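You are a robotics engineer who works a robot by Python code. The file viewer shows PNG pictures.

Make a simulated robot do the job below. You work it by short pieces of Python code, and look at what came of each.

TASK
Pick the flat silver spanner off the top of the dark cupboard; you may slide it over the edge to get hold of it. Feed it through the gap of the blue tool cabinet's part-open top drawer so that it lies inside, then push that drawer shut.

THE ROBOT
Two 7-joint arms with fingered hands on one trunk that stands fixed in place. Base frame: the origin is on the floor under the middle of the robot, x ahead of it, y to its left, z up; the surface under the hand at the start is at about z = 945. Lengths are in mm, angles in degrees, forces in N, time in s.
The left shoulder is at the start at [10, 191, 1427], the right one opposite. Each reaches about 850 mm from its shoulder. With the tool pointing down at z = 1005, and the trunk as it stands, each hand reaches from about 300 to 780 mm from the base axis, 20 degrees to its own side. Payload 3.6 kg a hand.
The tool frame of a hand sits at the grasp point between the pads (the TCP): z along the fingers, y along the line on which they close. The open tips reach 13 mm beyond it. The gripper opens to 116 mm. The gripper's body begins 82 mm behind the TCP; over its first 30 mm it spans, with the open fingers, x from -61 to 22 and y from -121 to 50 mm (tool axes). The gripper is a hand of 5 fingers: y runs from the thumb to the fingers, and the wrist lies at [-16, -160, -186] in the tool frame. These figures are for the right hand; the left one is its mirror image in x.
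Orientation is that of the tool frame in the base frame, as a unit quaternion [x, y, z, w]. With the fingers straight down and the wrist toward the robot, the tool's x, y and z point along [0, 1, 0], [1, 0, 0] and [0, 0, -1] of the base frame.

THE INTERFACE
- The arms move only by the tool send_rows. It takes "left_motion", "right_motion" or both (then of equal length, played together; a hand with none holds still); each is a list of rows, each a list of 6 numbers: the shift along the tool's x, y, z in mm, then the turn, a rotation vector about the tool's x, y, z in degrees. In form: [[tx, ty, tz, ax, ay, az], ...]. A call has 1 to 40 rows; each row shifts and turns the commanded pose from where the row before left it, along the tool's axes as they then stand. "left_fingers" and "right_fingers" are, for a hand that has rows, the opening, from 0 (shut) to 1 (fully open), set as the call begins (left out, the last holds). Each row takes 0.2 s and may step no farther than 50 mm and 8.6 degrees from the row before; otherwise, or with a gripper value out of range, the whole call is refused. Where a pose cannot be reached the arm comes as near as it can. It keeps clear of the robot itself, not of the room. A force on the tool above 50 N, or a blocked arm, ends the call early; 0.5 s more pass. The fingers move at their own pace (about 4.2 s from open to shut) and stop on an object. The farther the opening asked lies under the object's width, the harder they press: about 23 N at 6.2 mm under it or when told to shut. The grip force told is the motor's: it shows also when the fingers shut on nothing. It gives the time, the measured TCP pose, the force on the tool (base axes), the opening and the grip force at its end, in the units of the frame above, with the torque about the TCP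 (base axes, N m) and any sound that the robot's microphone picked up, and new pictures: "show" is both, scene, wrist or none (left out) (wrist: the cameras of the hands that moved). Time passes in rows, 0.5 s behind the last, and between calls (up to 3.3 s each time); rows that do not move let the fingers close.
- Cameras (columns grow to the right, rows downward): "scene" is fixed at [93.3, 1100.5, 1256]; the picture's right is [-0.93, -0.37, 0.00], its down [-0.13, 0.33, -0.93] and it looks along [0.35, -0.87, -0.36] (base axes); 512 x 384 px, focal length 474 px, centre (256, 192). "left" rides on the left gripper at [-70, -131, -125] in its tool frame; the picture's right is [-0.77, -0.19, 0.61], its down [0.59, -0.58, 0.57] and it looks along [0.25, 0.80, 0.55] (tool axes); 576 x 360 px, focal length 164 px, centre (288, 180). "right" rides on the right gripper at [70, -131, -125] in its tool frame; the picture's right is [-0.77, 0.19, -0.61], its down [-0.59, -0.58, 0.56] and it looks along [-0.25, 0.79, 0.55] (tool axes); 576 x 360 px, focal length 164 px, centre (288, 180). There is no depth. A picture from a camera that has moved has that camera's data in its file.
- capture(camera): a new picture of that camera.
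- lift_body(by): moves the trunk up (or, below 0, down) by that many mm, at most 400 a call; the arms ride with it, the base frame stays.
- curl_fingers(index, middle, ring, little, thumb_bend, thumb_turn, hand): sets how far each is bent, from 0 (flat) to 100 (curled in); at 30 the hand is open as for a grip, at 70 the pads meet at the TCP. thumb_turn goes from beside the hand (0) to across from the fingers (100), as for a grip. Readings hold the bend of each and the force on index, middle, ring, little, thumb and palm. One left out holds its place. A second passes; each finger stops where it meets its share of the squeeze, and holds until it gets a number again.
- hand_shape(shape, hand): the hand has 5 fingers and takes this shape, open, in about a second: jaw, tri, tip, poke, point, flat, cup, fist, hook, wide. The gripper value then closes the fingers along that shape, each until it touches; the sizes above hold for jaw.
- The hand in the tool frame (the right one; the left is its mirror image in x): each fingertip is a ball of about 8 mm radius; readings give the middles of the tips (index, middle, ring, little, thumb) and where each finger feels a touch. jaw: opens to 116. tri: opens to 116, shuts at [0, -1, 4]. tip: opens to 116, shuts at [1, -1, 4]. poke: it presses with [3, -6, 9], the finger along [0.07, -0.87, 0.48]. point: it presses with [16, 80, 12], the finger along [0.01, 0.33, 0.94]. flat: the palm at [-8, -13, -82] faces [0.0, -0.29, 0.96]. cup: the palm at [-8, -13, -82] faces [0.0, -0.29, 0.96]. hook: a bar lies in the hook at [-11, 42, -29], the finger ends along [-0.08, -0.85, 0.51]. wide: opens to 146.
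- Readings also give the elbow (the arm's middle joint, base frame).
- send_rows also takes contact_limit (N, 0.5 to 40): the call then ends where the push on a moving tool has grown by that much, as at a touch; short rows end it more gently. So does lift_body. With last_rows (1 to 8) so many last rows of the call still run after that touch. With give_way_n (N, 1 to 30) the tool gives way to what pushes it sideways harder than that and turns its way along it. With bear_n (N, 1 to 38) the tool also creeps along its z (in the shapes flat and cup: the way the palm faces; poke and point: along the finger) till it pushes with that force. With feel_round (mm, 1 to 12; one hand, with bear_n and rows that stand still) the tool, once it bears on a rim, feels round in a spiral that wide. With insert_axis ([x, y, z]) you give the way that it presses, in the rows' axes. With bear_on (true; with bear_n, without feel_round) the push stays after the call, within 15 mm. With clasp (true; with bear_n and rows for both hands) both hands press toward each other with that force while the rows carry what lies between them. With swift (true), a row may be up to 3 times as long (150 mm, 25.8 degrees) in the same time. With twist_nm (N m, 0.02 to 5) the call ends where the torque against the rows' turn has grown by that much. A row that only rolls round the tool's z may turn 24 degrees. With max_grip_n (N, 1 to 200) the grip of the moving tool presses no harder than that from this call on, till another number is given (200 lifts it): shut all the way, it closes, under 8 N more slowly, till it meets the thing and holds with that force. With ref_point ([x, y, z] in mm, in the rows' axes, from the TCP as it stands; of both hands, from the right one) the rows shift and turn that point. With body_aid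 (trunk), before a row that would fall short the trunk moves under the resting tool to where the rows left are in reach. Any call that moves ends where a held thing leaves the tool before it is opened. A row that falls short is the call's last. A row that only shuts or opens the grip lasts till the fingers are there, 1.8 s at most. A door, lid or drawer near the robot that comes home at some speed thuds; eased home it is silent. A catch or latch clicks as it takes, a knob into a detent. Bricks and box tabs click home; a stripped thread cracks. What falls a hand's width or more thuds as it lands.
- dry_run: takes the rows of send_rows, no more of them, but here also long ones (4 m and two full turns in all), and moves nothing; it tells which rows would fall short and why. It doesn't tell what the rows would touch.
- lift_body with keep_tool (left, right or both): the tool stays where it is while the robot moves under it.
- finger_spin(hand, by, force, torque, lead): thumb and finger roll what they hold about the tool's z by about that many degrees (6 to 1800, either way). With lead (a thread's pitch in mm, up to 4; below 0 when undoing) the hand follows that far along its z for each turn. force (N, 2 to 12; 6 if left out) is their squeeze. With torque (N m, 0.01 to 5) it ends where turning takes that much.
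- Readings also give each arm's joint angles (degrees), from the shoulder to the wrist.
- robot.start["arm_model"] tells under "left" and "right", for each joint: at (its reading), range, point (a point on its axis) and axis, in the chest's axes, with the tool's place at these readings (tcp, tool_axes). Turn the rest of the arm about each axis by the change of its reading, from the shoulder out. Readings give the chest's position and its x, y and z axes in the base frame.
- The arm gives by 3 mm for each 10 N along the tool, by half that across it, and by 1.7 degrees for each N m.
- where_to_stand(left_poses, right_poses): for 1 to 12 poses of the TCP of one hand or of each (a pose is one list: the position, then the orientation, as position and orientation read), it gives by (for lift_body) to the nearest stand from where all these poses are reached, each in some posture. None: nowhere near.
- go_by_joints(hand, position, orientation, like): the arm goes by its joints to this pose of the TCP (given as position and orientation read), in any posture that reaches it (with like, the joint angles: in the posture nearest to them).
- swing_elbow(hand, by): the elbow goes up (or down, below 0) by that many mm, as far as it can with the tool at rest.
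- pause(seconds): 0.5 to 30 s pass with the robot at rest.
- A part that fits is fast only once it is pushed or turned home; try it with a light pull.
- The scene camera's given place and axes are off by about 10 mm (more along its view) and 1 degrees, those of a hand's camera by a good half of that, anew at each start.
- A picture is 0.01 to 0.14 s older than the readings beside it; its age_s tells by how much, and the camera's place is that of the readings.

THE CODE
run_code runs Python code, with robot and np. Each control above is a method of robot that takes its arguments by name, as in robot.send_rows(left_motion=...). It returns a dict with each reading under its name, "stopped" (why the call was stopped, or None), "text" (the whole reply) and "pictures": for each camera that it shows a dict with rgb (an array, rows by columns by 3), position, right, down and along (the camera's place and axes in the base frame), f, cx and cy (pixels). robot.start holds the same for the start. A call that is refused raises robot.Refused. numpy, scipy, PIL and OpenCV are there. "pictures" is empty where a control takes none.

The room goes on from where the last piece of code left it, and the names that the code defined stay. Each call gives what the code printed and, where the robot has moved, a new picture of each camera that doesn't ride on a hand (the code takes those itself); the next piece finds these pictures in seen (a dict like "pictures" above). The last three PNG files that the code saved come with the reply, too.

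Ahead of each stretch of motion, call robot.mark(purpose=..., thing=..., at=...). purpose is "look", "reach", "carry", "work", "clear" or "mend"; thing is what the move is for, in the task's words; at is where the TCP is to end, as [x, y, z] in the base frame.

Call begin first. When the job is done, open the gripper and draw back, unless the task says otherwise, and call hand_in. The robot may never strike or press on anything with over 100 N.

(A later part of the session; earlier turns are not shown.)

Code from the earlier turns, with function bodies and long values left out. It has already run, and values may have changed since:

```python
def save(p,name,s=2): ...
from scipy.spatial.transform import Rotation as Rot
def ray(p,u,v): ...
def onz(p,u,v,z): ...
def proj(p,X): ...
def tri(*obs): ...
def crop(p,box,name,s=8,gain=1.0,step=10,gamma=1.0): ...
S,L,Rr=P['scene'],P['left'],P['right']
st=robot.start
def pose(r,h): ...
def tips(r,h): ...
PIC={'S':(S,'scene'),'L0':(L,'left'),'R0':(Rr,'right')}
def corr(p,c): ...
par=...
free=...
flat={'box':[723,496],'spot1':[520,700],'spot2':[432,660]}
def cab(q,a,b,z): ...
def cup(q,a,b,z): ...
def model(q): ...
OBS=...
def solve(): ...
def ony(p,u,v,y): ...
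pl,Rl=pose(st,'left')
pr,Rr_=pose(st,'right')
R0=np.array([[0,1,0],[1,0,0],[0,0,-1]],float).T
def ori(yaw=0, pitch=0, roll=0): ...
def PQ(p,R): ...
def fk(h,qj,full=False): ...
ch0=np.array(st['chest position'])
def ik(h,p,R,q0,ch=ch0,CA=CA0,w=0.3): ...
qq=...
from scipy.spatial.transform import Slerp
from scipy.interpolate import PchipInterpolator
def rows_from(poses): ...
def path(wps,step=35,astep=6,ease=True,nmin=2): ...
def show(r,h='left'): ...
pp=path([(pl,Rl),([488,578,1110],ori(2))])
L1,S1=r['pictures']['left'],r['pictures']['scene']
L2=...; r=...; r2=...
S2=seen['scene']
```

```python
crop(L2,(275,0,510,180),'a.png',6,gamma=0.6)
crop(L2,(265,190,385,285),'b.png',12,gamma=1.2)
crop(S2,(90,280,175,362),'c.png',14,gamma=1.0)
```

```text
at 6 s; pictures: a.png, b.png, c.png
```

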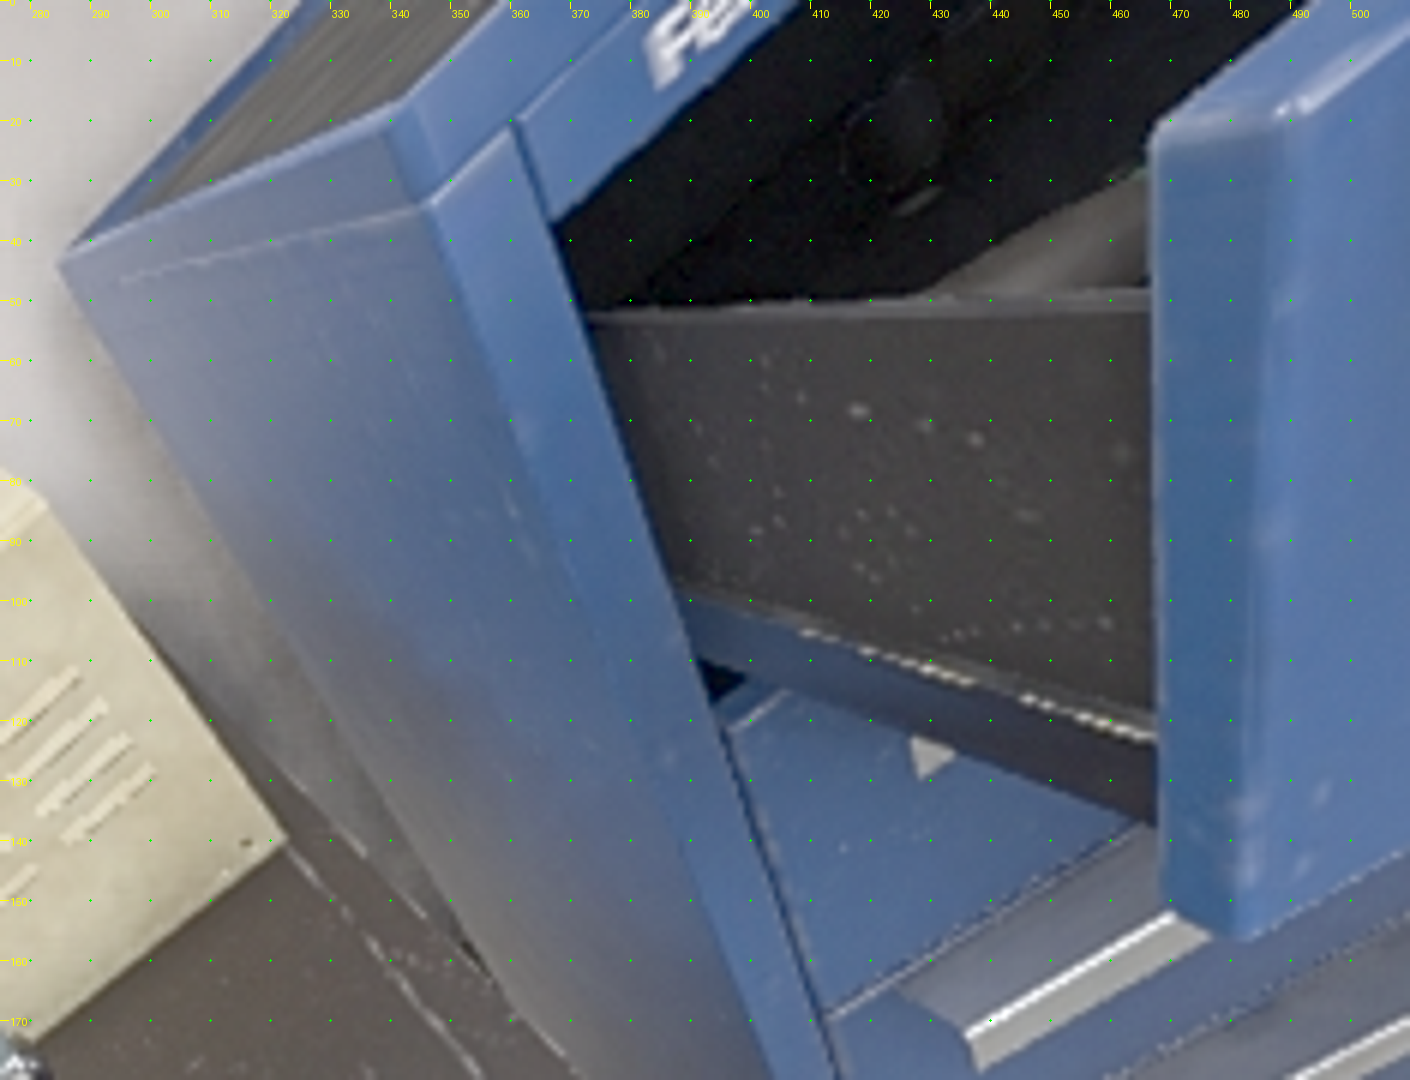

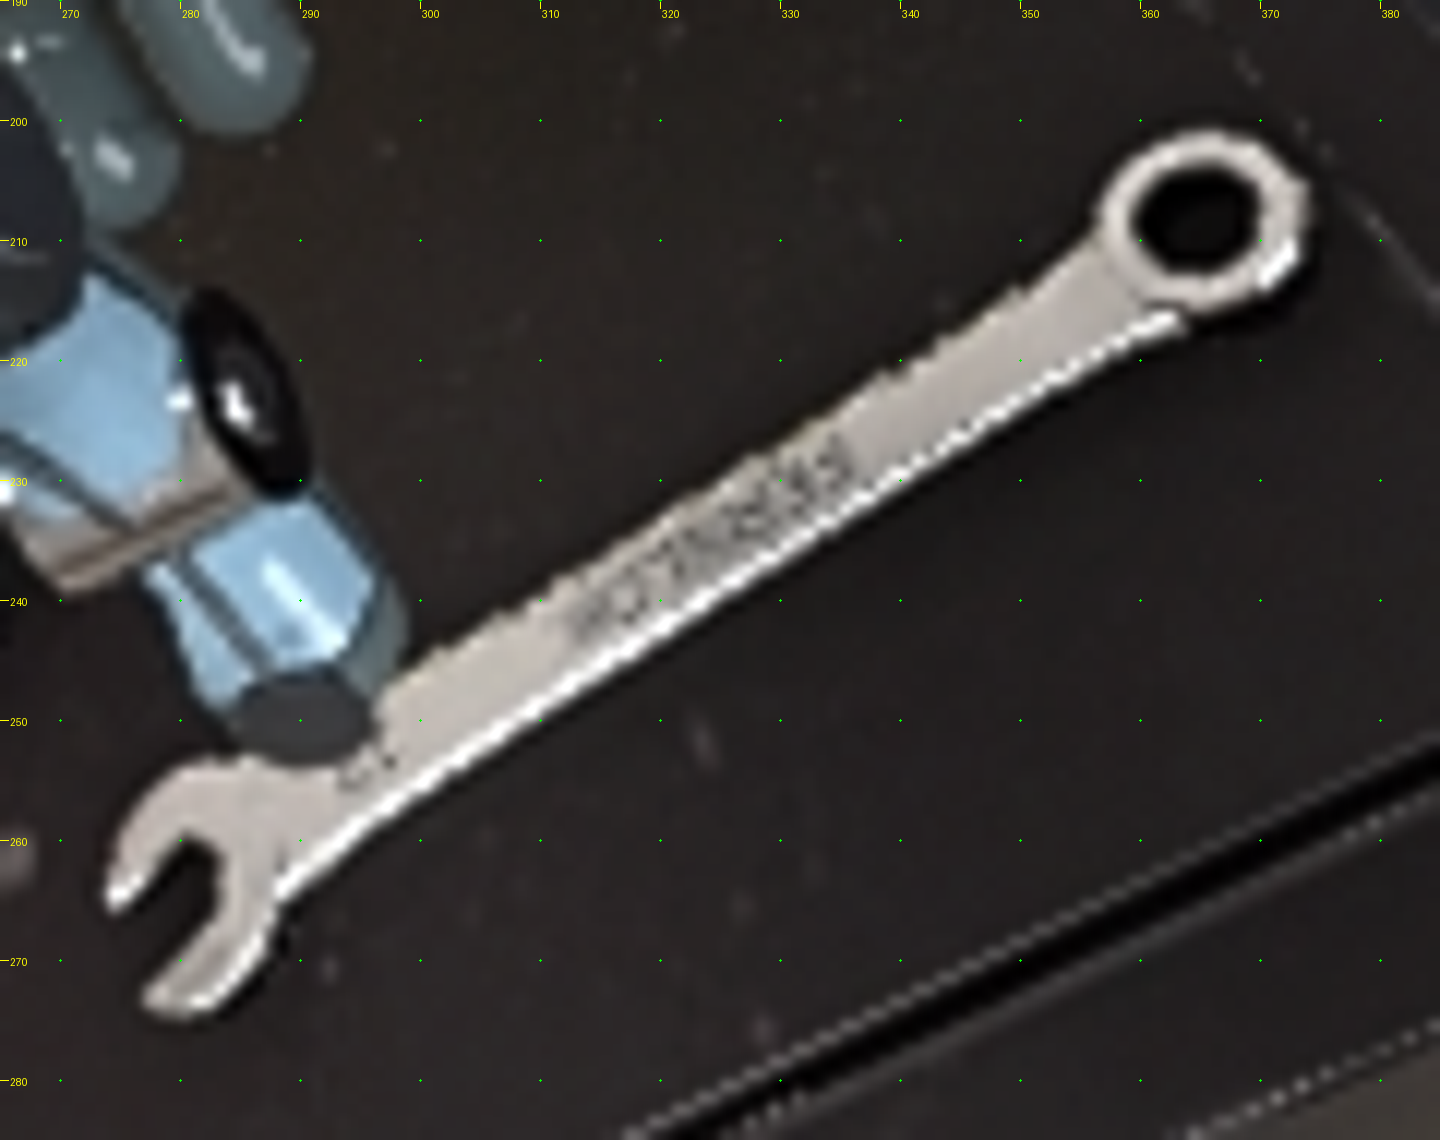

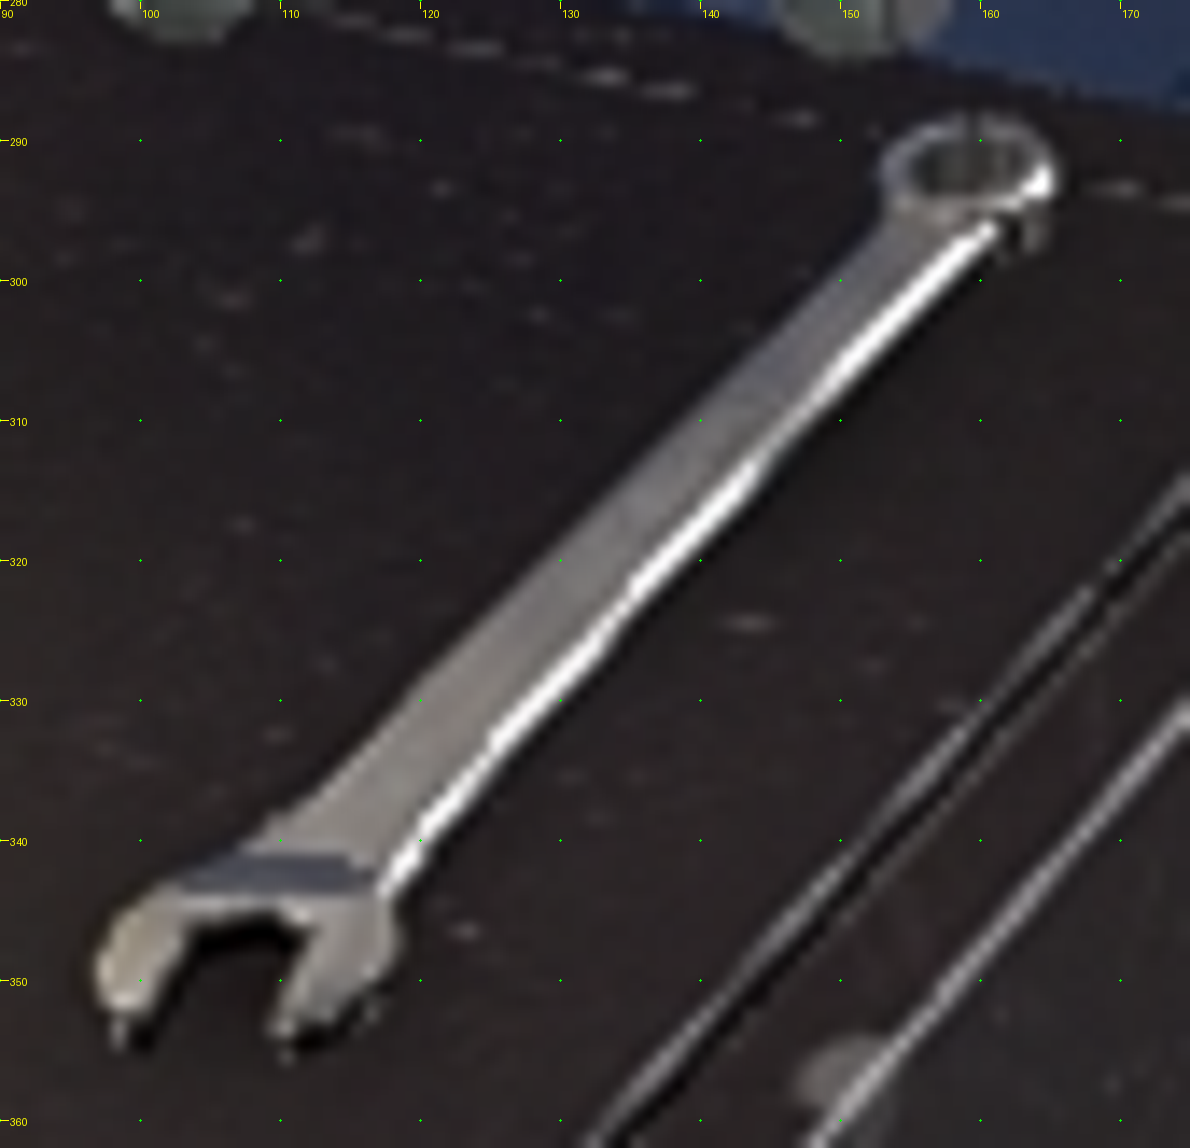

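```python
PIC.update({'L1':(L1,'left'),'L2':(L2,'left')})
t2=tips(r2,'left')
_model=model
EXTRA={f't2_{i}':t2[i] for i in range(5)}
def model(q):
    m=_model(q); m.update(EXTRA); m['slot']=cab(q,0,-q['sy'],q['sz']); return m
par.update(sy=22,sz=930)
free.update(jawL=[492,663,803],jawR=[474,659,803],throat=[489,647,803])
flat.update(spot3=[470,580],spot4=[465,650],spot5=[600,550])
OBS+=[('S','t2_0',118.5,268,1),('S','t2_1',111.5,275.3,1),('S','t2_2',103.3,277.5,1),('S','t2_3',93,272.5,1),('S','t2_4',151.5,278.3,1),
('L2','t2_0',284.5,195,1.5),('L2','t2_1',274,203,1.5),('L2','t2_4',290,244.5,2),
('L2','ring',365.3,208.3,.5),('L1','ring',403,258.2,.5),('L2','spot1',266.2,261.5,.5),('L1','spot1',328,286.8,.5),('L2','spot2',300,314.3,1),('L1','spot2',364,326.2,1),
('L2','u0',438.8,251.5,1),('L1','u0',452,292.3,1),('L1','u00',461.5,324.5,1),('L2','u00',460.5,318,1),('L1','box',358,190,1),('L2','box',323,140.3,1),('L1','tape',310.7,264.5,.7),('L2','tape',250.3,234,1),
('L1','cabFL',390.7,142.3,1),('L2','cabFL',341.5,16.5,1),('L2','cabBL',284.3,42.5,1),('L1','cabBL',317.5,97.5,1),('L1','cabFL0',440.5,270,1.5),
('L1','dLT',480.5,193,1),('L2','dLT',489,19,1.5),('L1','dLTi',469,186.3,1),('L2','dLTi',466.3,21,1.5),('L1','dLB',478,232,1),('L2','dLB',482.5,157.5,1),('L1','hL',533,201.5,1),('L1','hLb',531,210.7,1),('L1','hLr',500.5,184.5,1),
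('L1','slot',405,148.5,1),('L2','slot',367,37,1),('S','slot',132,191,1),
('L2','jawL',274.5,265.3,.7),('L1','jawL',336.8,291.8,.7),('S','jawL',98.8,352.3,.7),('L2','jawR',277.3,273.3,.7),('L1','jawR',341.5,298,.7),('S','jawR',110,353.7,.7),('L2','throat',282,260.3,.7),('L1','throat',343,289,.7),('S','throat',108,345,.7),
('L2','spot3',323.6,251.5,.5),('L1','spot3',375.2,284.7,.7),('S','spot3',143.2,324.4,.5),('L2','spot4',292.4,270.5,.5),('S','spot4',123.2,346.4,.5),('L2','spot5',308.4,185,.7),('L1','spot5',345.3,242.4,.7)]
C,q=solve()
L2c=corr(L2,C['left']);Sc=corr(S,C['scene'])
for n,uv in {'far1':(301,244.7),'far2':(325,230),'far3':(345,218),'near1':(305,253.2),'near2':(330,237.2),'near3':(350,224.5),'ringend':(373,203.5)}.items(): print(n,onz(L2c,*uv,q['uH']+5))
```

```text
res ('L0', 'u00', 385.5, 299, 1.5) [1.5 2.7]
res ('L0', 'tape', 249, 257.5, 1) [ 1.  -2.8]
res ('L2', 't2_4', 290, 244.5, 2) [-0.  -1.9]
res ('L2', 'u00', 460.5, 318, 1) [0.9 2.4]
res ('L1', 'spot5', 345.3, 242.4, 0.7) [  9.4 -18.4]
lines [-0.8 -0.8  1.3  0.4 -0.1 -0.4  0.3  0.4 -0.6 -0.5  0.3  1.2  0.1 -1.2
 -0.3]
{'scene': array([13.9,  0.7, -2.6,  0.3,  0.4,  0.9]), 'left': array([ 6.5, -3.8,  8.4, -0.1,  0.1,  0.6]), 'right': array([ 2.1,  1.2,  3.1,  0. , -0. , -0.2])}
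cx 628.0 +- 1.5
cy 387.8 +- 1.3
cyaw 0.3 +- 0.2
cW 673.0 +- 2.8
cD 454.3 +- 4.3
cH 969.9 +- 1.2
op 139.4 +- 1.2
dzt 929.0 +- 1.1
dzb 787.4 +- 1.8
dy 22.2 +- 1.2
hy 47.4 +- 1.4
hx 34.4 +- 0.8
hz 925.7 +- 1.4
hzb 903.7 +- 1.9
th 14.4 +- 0.8
ux 423.3 +- 1.1
uy 469.1 +- 1.2
uyaw 0.1 +- 0.4
uH 799.3 +- 1.1
fz 799.8 +- 6.7
sy 19.9 +- 1.5
sz 931.5 +- 1.5
ring [494.8 499.7 807.7] +- [1.3 1.  1.9]
tape [567. 703. 819.] +- [1.7 1.4 1.8]
sdtip [650.5  86.8 802.8] +- [4.  2.4 6.4]
plh [660.9 -27.2 807.5] +- [4.4 2.9 6.7]
lock [ 627.2 -238.2  942.9] +- [3.5 4.4 3.5]
sdend [667.  275.6 827.5] +- [4.9 3.8 6.5]
sdcol [665.2 198.6 815.2] +- [5.2 3.1 6.9]
pltip [ 639.1 -196.5  813.9] +- [ 8.   9.  12.8]
jawL [492.1 662.6 805. ] +- [1.4 1.3 1.7]
jawR [477.7 658.2 804.2] +- [1.2 1.1 1.4]
throat [491.  645.3 806. ] +- [1.3 1.1 1.4]
box [708.7 485.2] +- [2.5 1.8]
spot1 [509. 683.] +- [1.2 1.1]
spot2 [422.4 635.7] +- [1.2 1.5]
spot3 [475.7 578.2] +- [1.  0.9]
spot4 [473.4 633.9] +- [1. 1.]
spot5 [607.  562.7] +- [3.9 2.6]
far1 [499.2 607.2 804.3]
far2 [499.9 563.  804.3]
far3 [500.  529.4 804.3]
near1 [484.1 604.3 804.3]
near2 [486.3 560.3 804.3]
near3 [487.9 527.9 804.3]
ringend [497.3 488.2 804.3]
at 6 s; pictures: none, as the robot has not moved
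```

```python
OBS=[o for o in OBS if o[1] not in('spot5','tape')]; flat.pop('spot5'); free.pop('tape')
Rg=ori(1.6,-2.0,-2.5)
cur=pose(r2,'left')
pp=path([cur,([492.5,578,821],Rg)],step=20)
r=robot.send_rows(left_motion=rows_from(pp),left_fingers=0.24,max_grip_n=12,show='both'); show(r); r3=r
print(tips(r,'left'))
L3,S3=r['pictures']['left'],r['pictures']['scene']
crop(L3,(215,140,375,270),'a.png',8,gamma=0.8)
crop(S3,(80,260,200,365),'b.png',10,gamma=0.8)
```

```text
stopped None t 7.8
  position [492.8, 577.6, 821.2]
  orientation [0.696, 0.718, -0.004, 0.025]
  force [0.3, -0.2, -0.1]
  torque [0.02, 0.0, 0.03]
  gripper_width 26.9
  grasp_force 0.0
  bend [60.0, 60.0, 60.0, 60.0, 60.0, 100.0]
  finger forces [0.0, 0.0, 0.0, 0.0, 0.0, 0.0]
  fingertips [[-10.1, 21.3, 4.3], [10.1, 22.2, 5.2], [26.2, 23.1, -0.3], [43.9, 25.3, -16.1], [-0.1, -23.5, 3.7]]
  joint angles [3.8, 55.6, 14.7, 68.0, 81.3, -44.6, -34.6]
  elbow [74.8, 455.1, 1027.9]
  euler(yaw,roll,pitch) [ 1.7 -2.4 -1.7]
  left joints allow a turn about the tool's z of [20.0, 0.0]
  trunk travel left (down, up) [-395.0, 367.0]
  chest position [25.2, -0.1, 1202.4]
  chest axes [[0.9966, 0.0, -0.0828], [0.0, 1.0, -0.0004], [0.0828, 0.0004, 0.9966]]
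[[514.5 568.  817.9]
 [514.8 588.2 816.2]
 [515.1 604.5 821.1]
 [516.3 622.9 836.2]
 [469.4 576.6 816.8]]
at 8 s; pictures: scene, a.png, b.png
```

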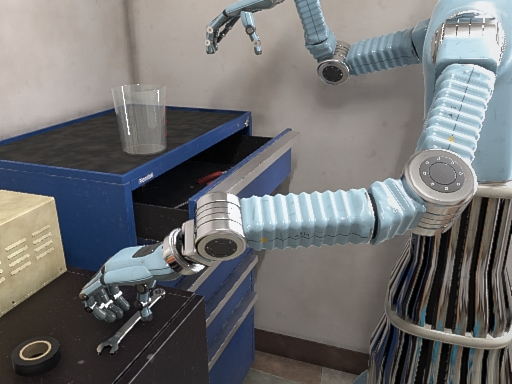

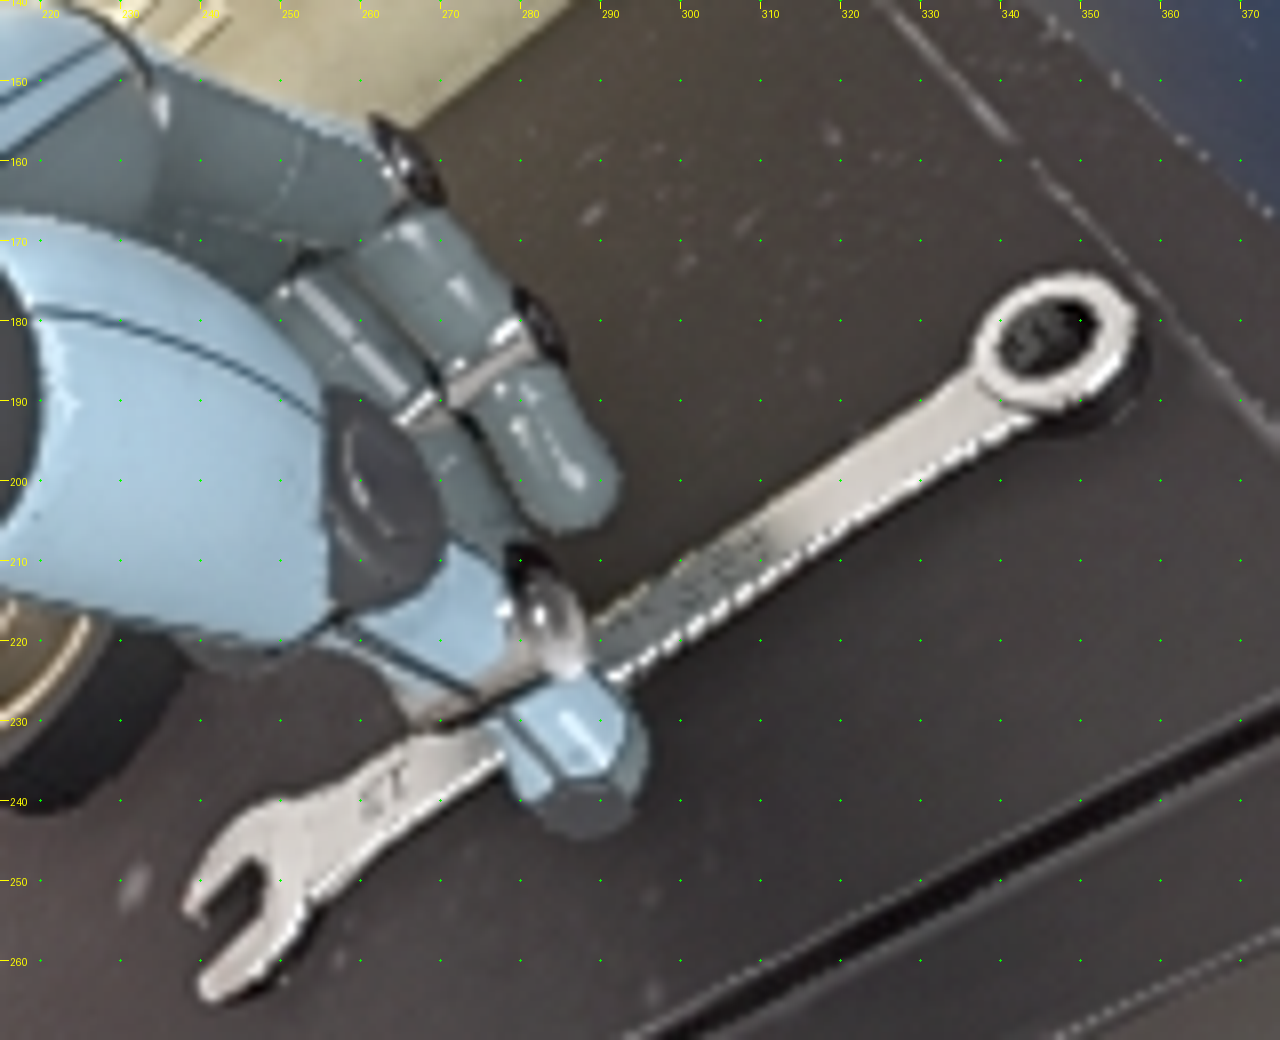

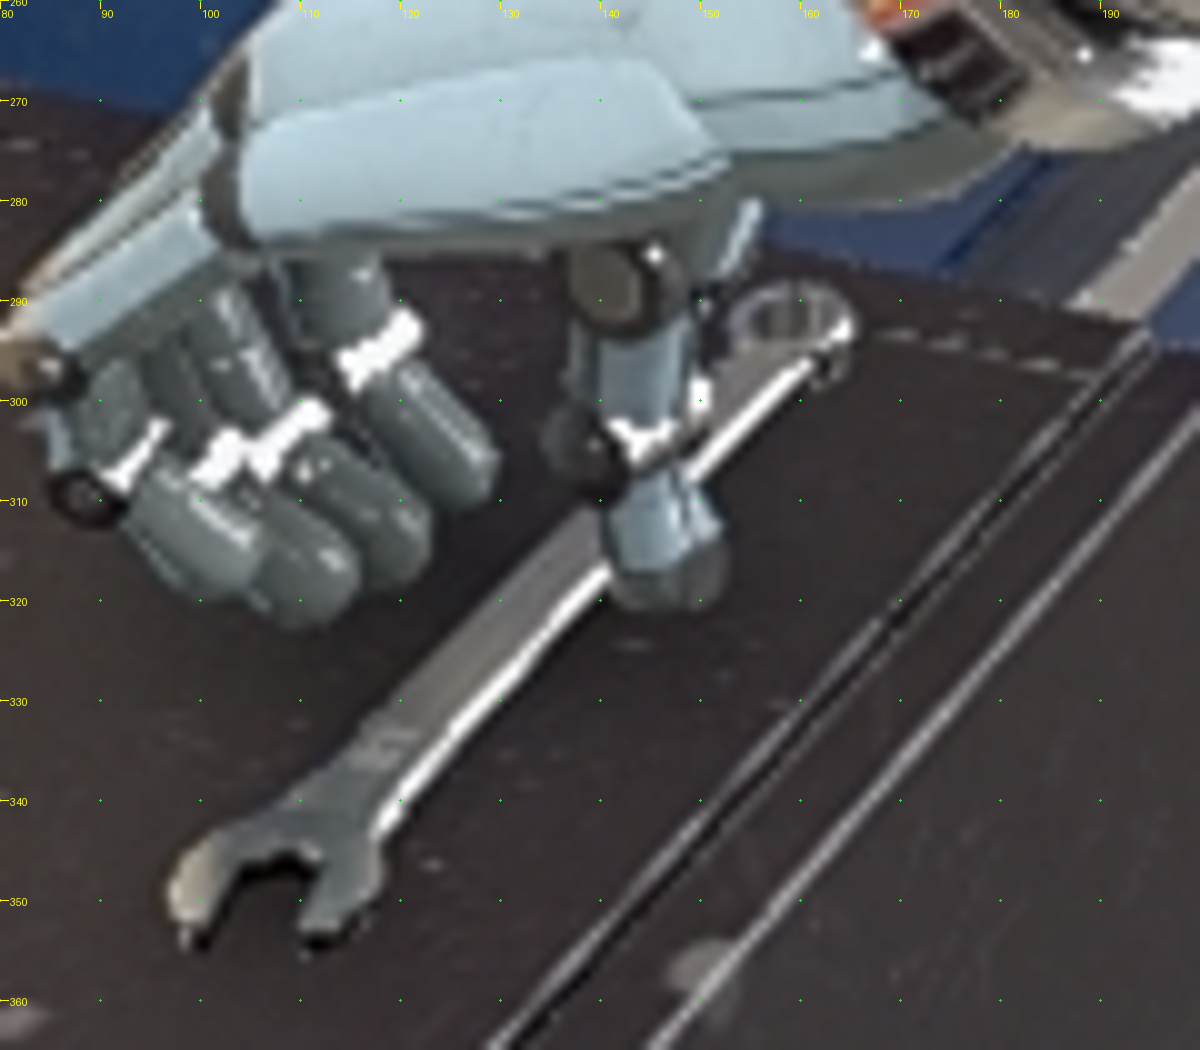

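```python
L3c=corr(L3,C['left'])
for n,uv in {'far1':(290,216.8),'far2':(320,197.5),'far0':(263,233.7),'near1':(295,224.5),'near2':(325,205),'near0':(270,241.3)}.items(): print(n,onz(L3c,*uv,q['uH']+5))
print(onz(L3c,347,182.5,q['uH']+8.5),onz(L3c,231.7,250.7,q['uH']))
print([proj(Sc,t) for t in tips(r3,'left')],[proj(L3c,t) for t in tips(r3,'left')])
Rg2=ori(1.6,-2.0,-1.2)
pp=path([([492.5,578,821],Rg),([492.7,578,816],Rg2),([492.7,578,806],Rg2)],step=1.5,ease=False)
r=robot.send_rows(left_motion=rows_from(pp),contact_limit=3,show='both'); show(r); r4=r
print(r['text'][:300]); print(tips(r,'left'))
L4,S4=r['pictures']['left'],r['pictures']['scene']
crop(L4,(215,140,375,270),'a.png',8,gamma=0.8)
crop(S4,(80,260,200,365),'b.png',10,gamma=0.8)
```

```text
far1 [501.3 576.7 804.3]
far2 [501.9 533.4 804.3]
far0 [501.3 619.8 804.3]
near1 [486.9 572.4 804.3]
near2 [488.5 531.9 804.3]
near0 [484.8 609.5 804.3]
[496.  499.7 807.8] [510.7 683.2 799.3]
[array([125.2, 306.1]), array([117.5, 313.9]), array([110.5, 317.1]), array([100.9, 315.3]), array([146.1, 315.4])] [array([287.4, 199.6]), array([275.4, 208.6]), array([262.9, 213.1]), array([243.6, 213.9]), array([287.8, 234.5])]
stopped stopped in row 9 (left hand): the force on the tool changed by as much as was asked; the commanded pose now lies on the row's line, as far along as the tool got t 10.2
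  position [493.2, 579.5, 811.2]
  orientation [0.696, 0.718, 0.007, 0.021]
  force [-0.2, -1.0, 0.9]
  torque [0.01, 0.02, -0.01]
  gripper_width 27.5
  grasp_force 0.0
  bend [60.0, 60.0, 60.0, 60.0, 60.0, 100.0]
  finger forces [0.1, 0.5, 0.0, 0.0, 1.1, 0.0]
  fingertips [[-8.9, 21.3, 3.9], [10.6, 22.1, 4.2], [26.2, 23.1, -0.3], [43.9, 25.3, -16.1], [-0.1, -23.5, 3.7]]
  joint angles [4.2, 54.5, 14.2, 67.2, 80.5, -43.0, -36.1]
  elbow [79.8, 450.2, 1025.6]
  euler(yaw,roll,pitch) [ 1.8 -1.2 -2.3]
  left_touch [None, [14.9, 18.5, 13.1], None, None, [-0.1, -22.5, 11.5]]
  left joints allow a turn about the tool's z of [20.0, 0.0]
  trunk travel left (down, up) [-395.0, 368.0]
  chest position [25.0, -0.3, 1202.4]
  chest axes [[0.9966, 0.0001, -0.0826], [-0.0001, 1.0, -0.0001], [0.0826, 0.0001, 0.9966]]
  stopped in row 9 (left hand) the force on the tool changed by as much as was asked; the commanded pose now lies on the row's line, as far along as the tool got
clock: 10.2
left_position: [493.2, 579.5, 811.2]
left_orientation: [0.696, 0.718, 0.007, 0.021]
left_force: [-0.2, -1.0, 0.9]
left_torque: [0.01, 0.02, -0.01]
left_gripper_width: 27.5
left_grasp_force: 0.0
left_shape: jaw
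left_bend: [60.0, 60.0, 60.0, 60.0, 60.0, 100.0]
left_finger forces: [0.1, 0.5
[[514.9 571.2 808.3]
 [515.1 590.7 807.7]
 [515.5 606.4 811.9]
 [516.5 624.5 827.4]
 [469.9 578.6 806.6]]
at 10 s; pictures: scene, a.png, b.png
```

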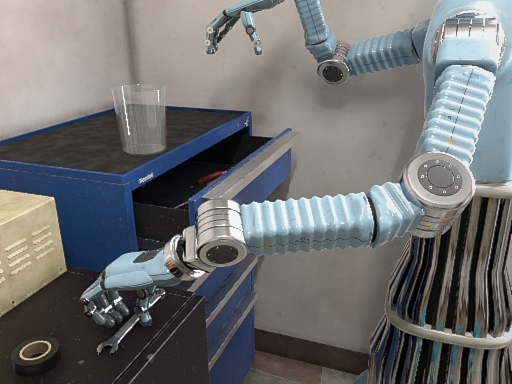

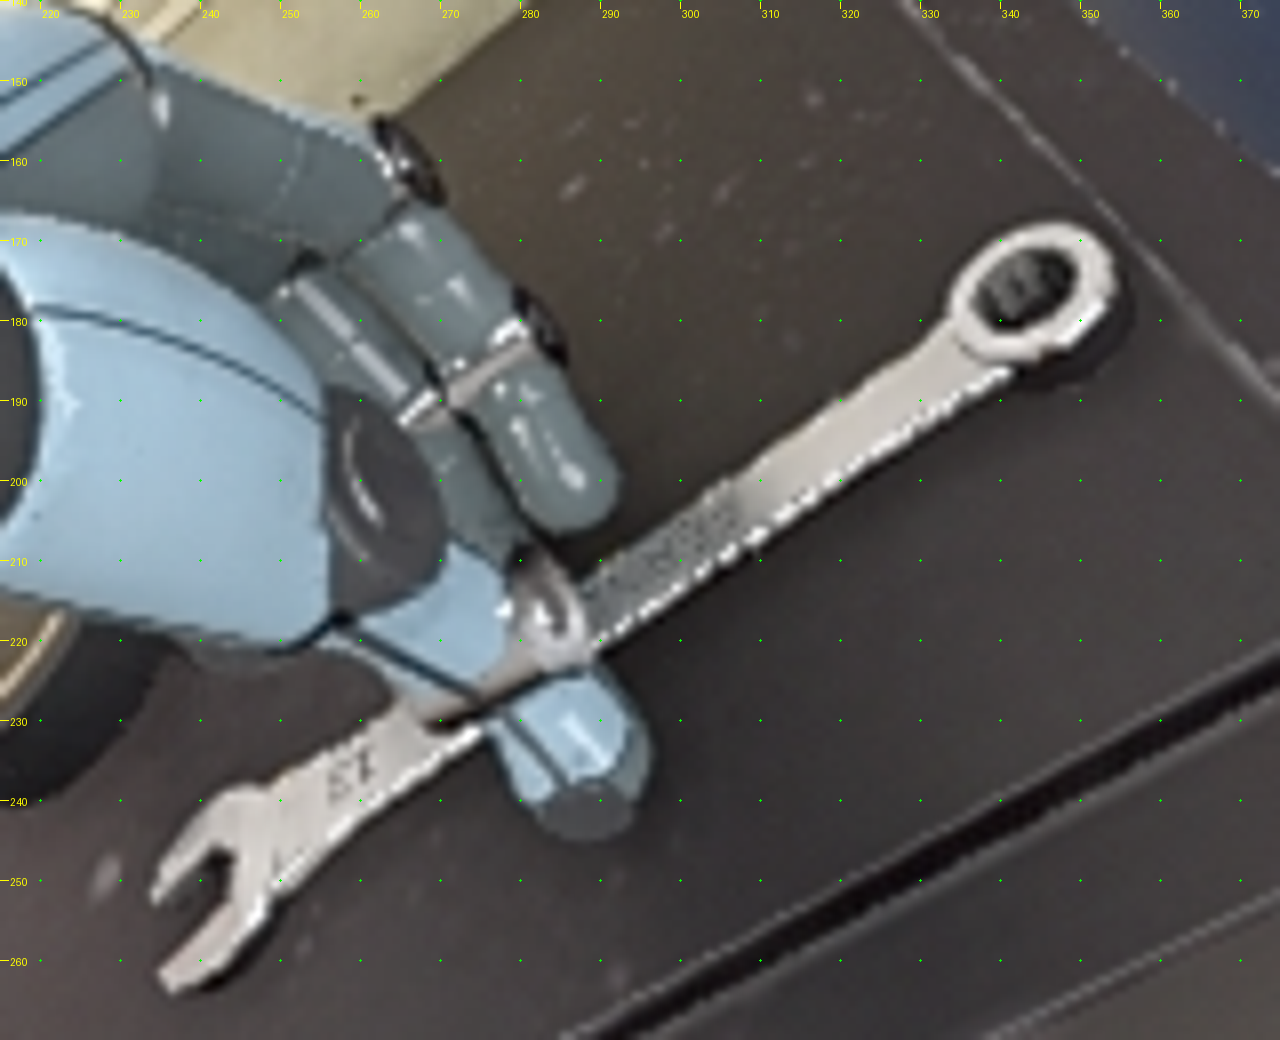

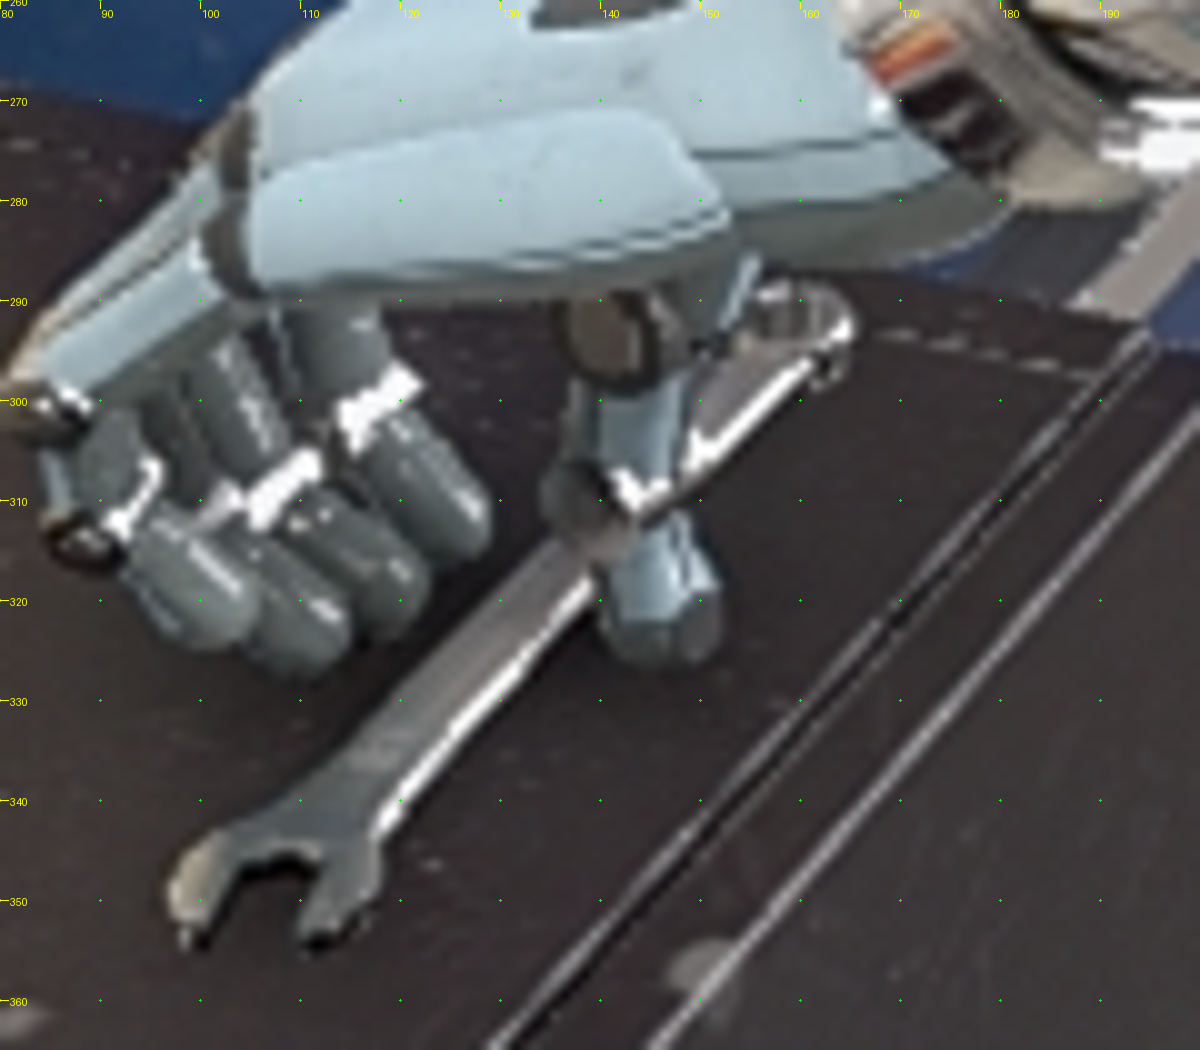

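```python
r=robot.curl_fingers(hand='left',index=70,middle=70,thumb_bend=70); show(r); r5=r
print(tips(r,'left'))
def snap(c): return robot.capture(camera=c)['pictures'][c]
L5,S5=snap('left'),snap('scene')
crop(L5,(215,140,375,270),'a.png',8,gamma=0.8)
crop(S5,(80,260,200,365),'b.png',10,gamma=0.8)
```

```text
stopped None t 11.2
  position [495.4, 578.3, 813.3]
  orientation [0.696, 0.718, 0.007, 0.022]
  force [0.7, -0.4, 2.0]
  torque [0.02, 0.02, 0.0]
  gripper_width 19.1
  grasp_force 1.8
  bend [68.0, 65.0, 60.0, 60.0, 61.0, 100.0]
  finger forces [0.3, 1.7, 0.0, 0.1, 1.0, 0.1]
  fingertips [[-8.0, 11.5, 5.4], [7.7, 15.1, 5.9], [26.2, 23.1, -0.3], [43.9, 25.3, -16.1], [0.6, -22.0, 5.0]]
  joint angles [4.1, 54.6, 14.3, 67.5, 80.5, -43.0, -35.9]
  elbow [77.0, 450.7, 1026.2]
  euler(yaw,roll,pitch) [ 1.8 -1.3 -2.3]
  left_mean force [0.55, 0.04, 2.04]
  left_touch [None, [12.0, 10.9, 14.3], None, None, [0.6, -22.6, 12.2]]
  trunk travel left (down, up) [-395.0, 368.0]
  chest position [25.0, -0.4, 1202.4]
  chest axes [[0.9966, -0.0002, -0.0826], [0.0002, 1.0, -0.0001], [0.0826, 0.0001, 0.9966]]
[[507.4 570.6 808.5]
 [510.5 586.3 807.9]
 [517.7 605.2 814. ]
 [518.7 623.3 829.5]
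 [473.6 578.1 807.4]]
at 11 s; pictures: scene, a.png, b.png
```

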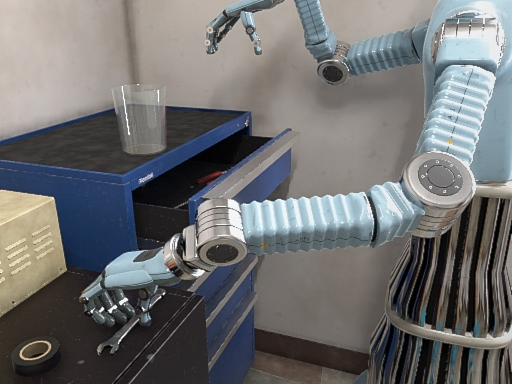

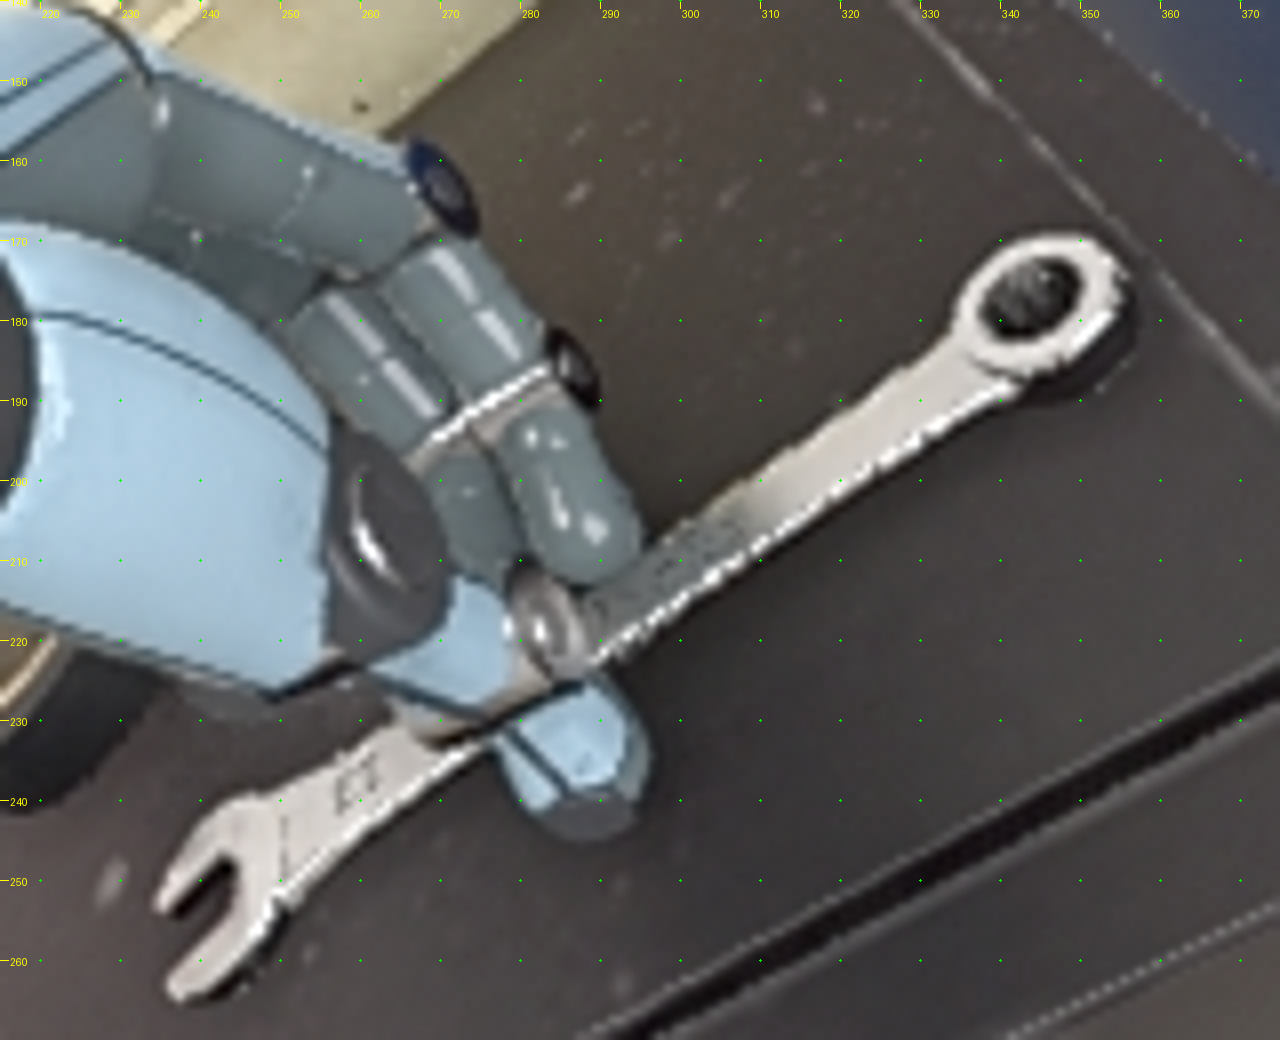

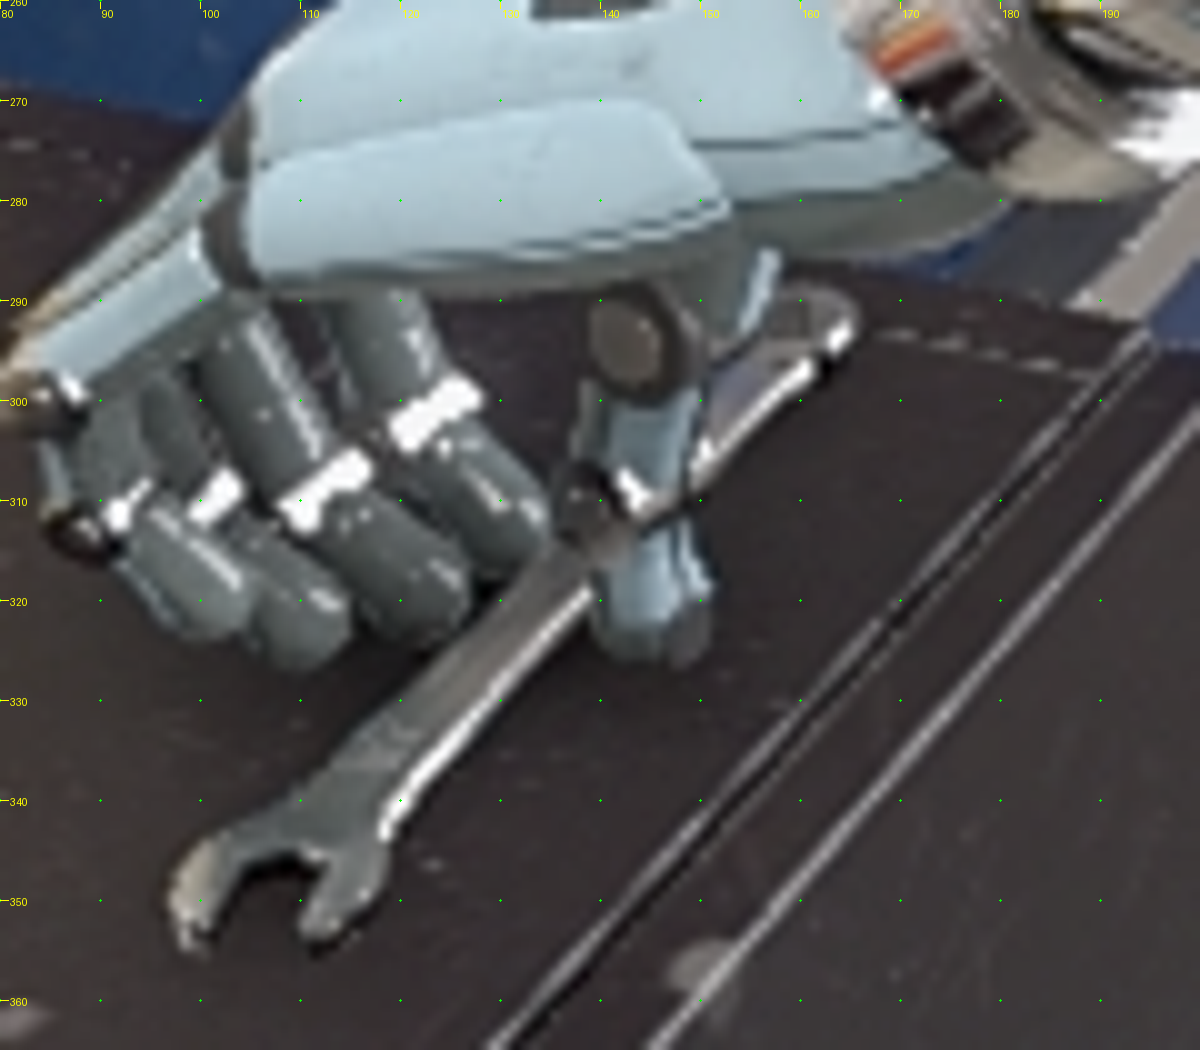

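```python
r=robot.capture(camera='left'); print(r['text'][:1500])
```

```text
taken
at 11 s; pictures: none, as the robot has not moved
```

```python
r=robot.pause(seconds=0.6); show(r); print(tips(r,'left'))
```

```text
stopped None t 11.9
  position [494.2, 578.8, 814.6]
  orientation [0.696, 0.718, 0.005, 0.021]
  force [-1.1, 0.2, 5.0]
  torque [-0.03, 0.11, 0.0]
  gripper_width 16.8
  grasp_force 2.5
  bend [70.0, 66.0, 60.0, 60.0, 66.0, 100.0]
  finger forces [0.2, 0.0, 0.0, 0.0, 4.6, 0.0]
  fingertips [[-9.3, 8.3, 3.6], [7.8, 13.2, 6.8], [26.2, 23.1, -0.3], [43.9, 25.3, -16.1], [0.6, -22.0, 5.0]]
  joint angles [4.1, 54.7, 14.3, 67.5, 80.4, -43.2, -35.6]
  elbow [78.9, 447.5, 1024.3]
  euler(yaw,roll,pitch) [ 1.8 -1.3 -2.1]
  left_mean force [-0.49, 0.1, 3.9]
  left_touch [None, None, None, None, [-2.6, -29.0, 13.1]]
  trunk travel left (down, up) [-395.0, 368.0]
  chest position [24.1, -0.1, 1201.5]
  chest axes [[0.9966, 0.0002, -0.0824], [-0.0002, 1.0, 0.0001], [0.0824, -0.0001, 0.9966]]
[[502.9 569.7 811.5]
 [507.4 586.9 808.1]
 [516.5 605.7 815.1]
 [517.5 623.8 830.6]
 [472.4 578.6 808.8]]
at 12 s; pictures: scene
```

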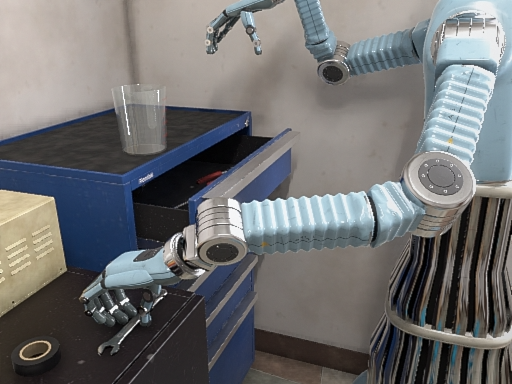

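```python
r6=r
L6,S6=snap('left'),seen['scene']
crop(L6,(215,140,375,270),'a.png',8,gamma=0.8)
crop(S6,(80,260,200,365),'b.png',10,gamma=0.8)
```

```text
at 12 s; pictures: a.png, b.png
```

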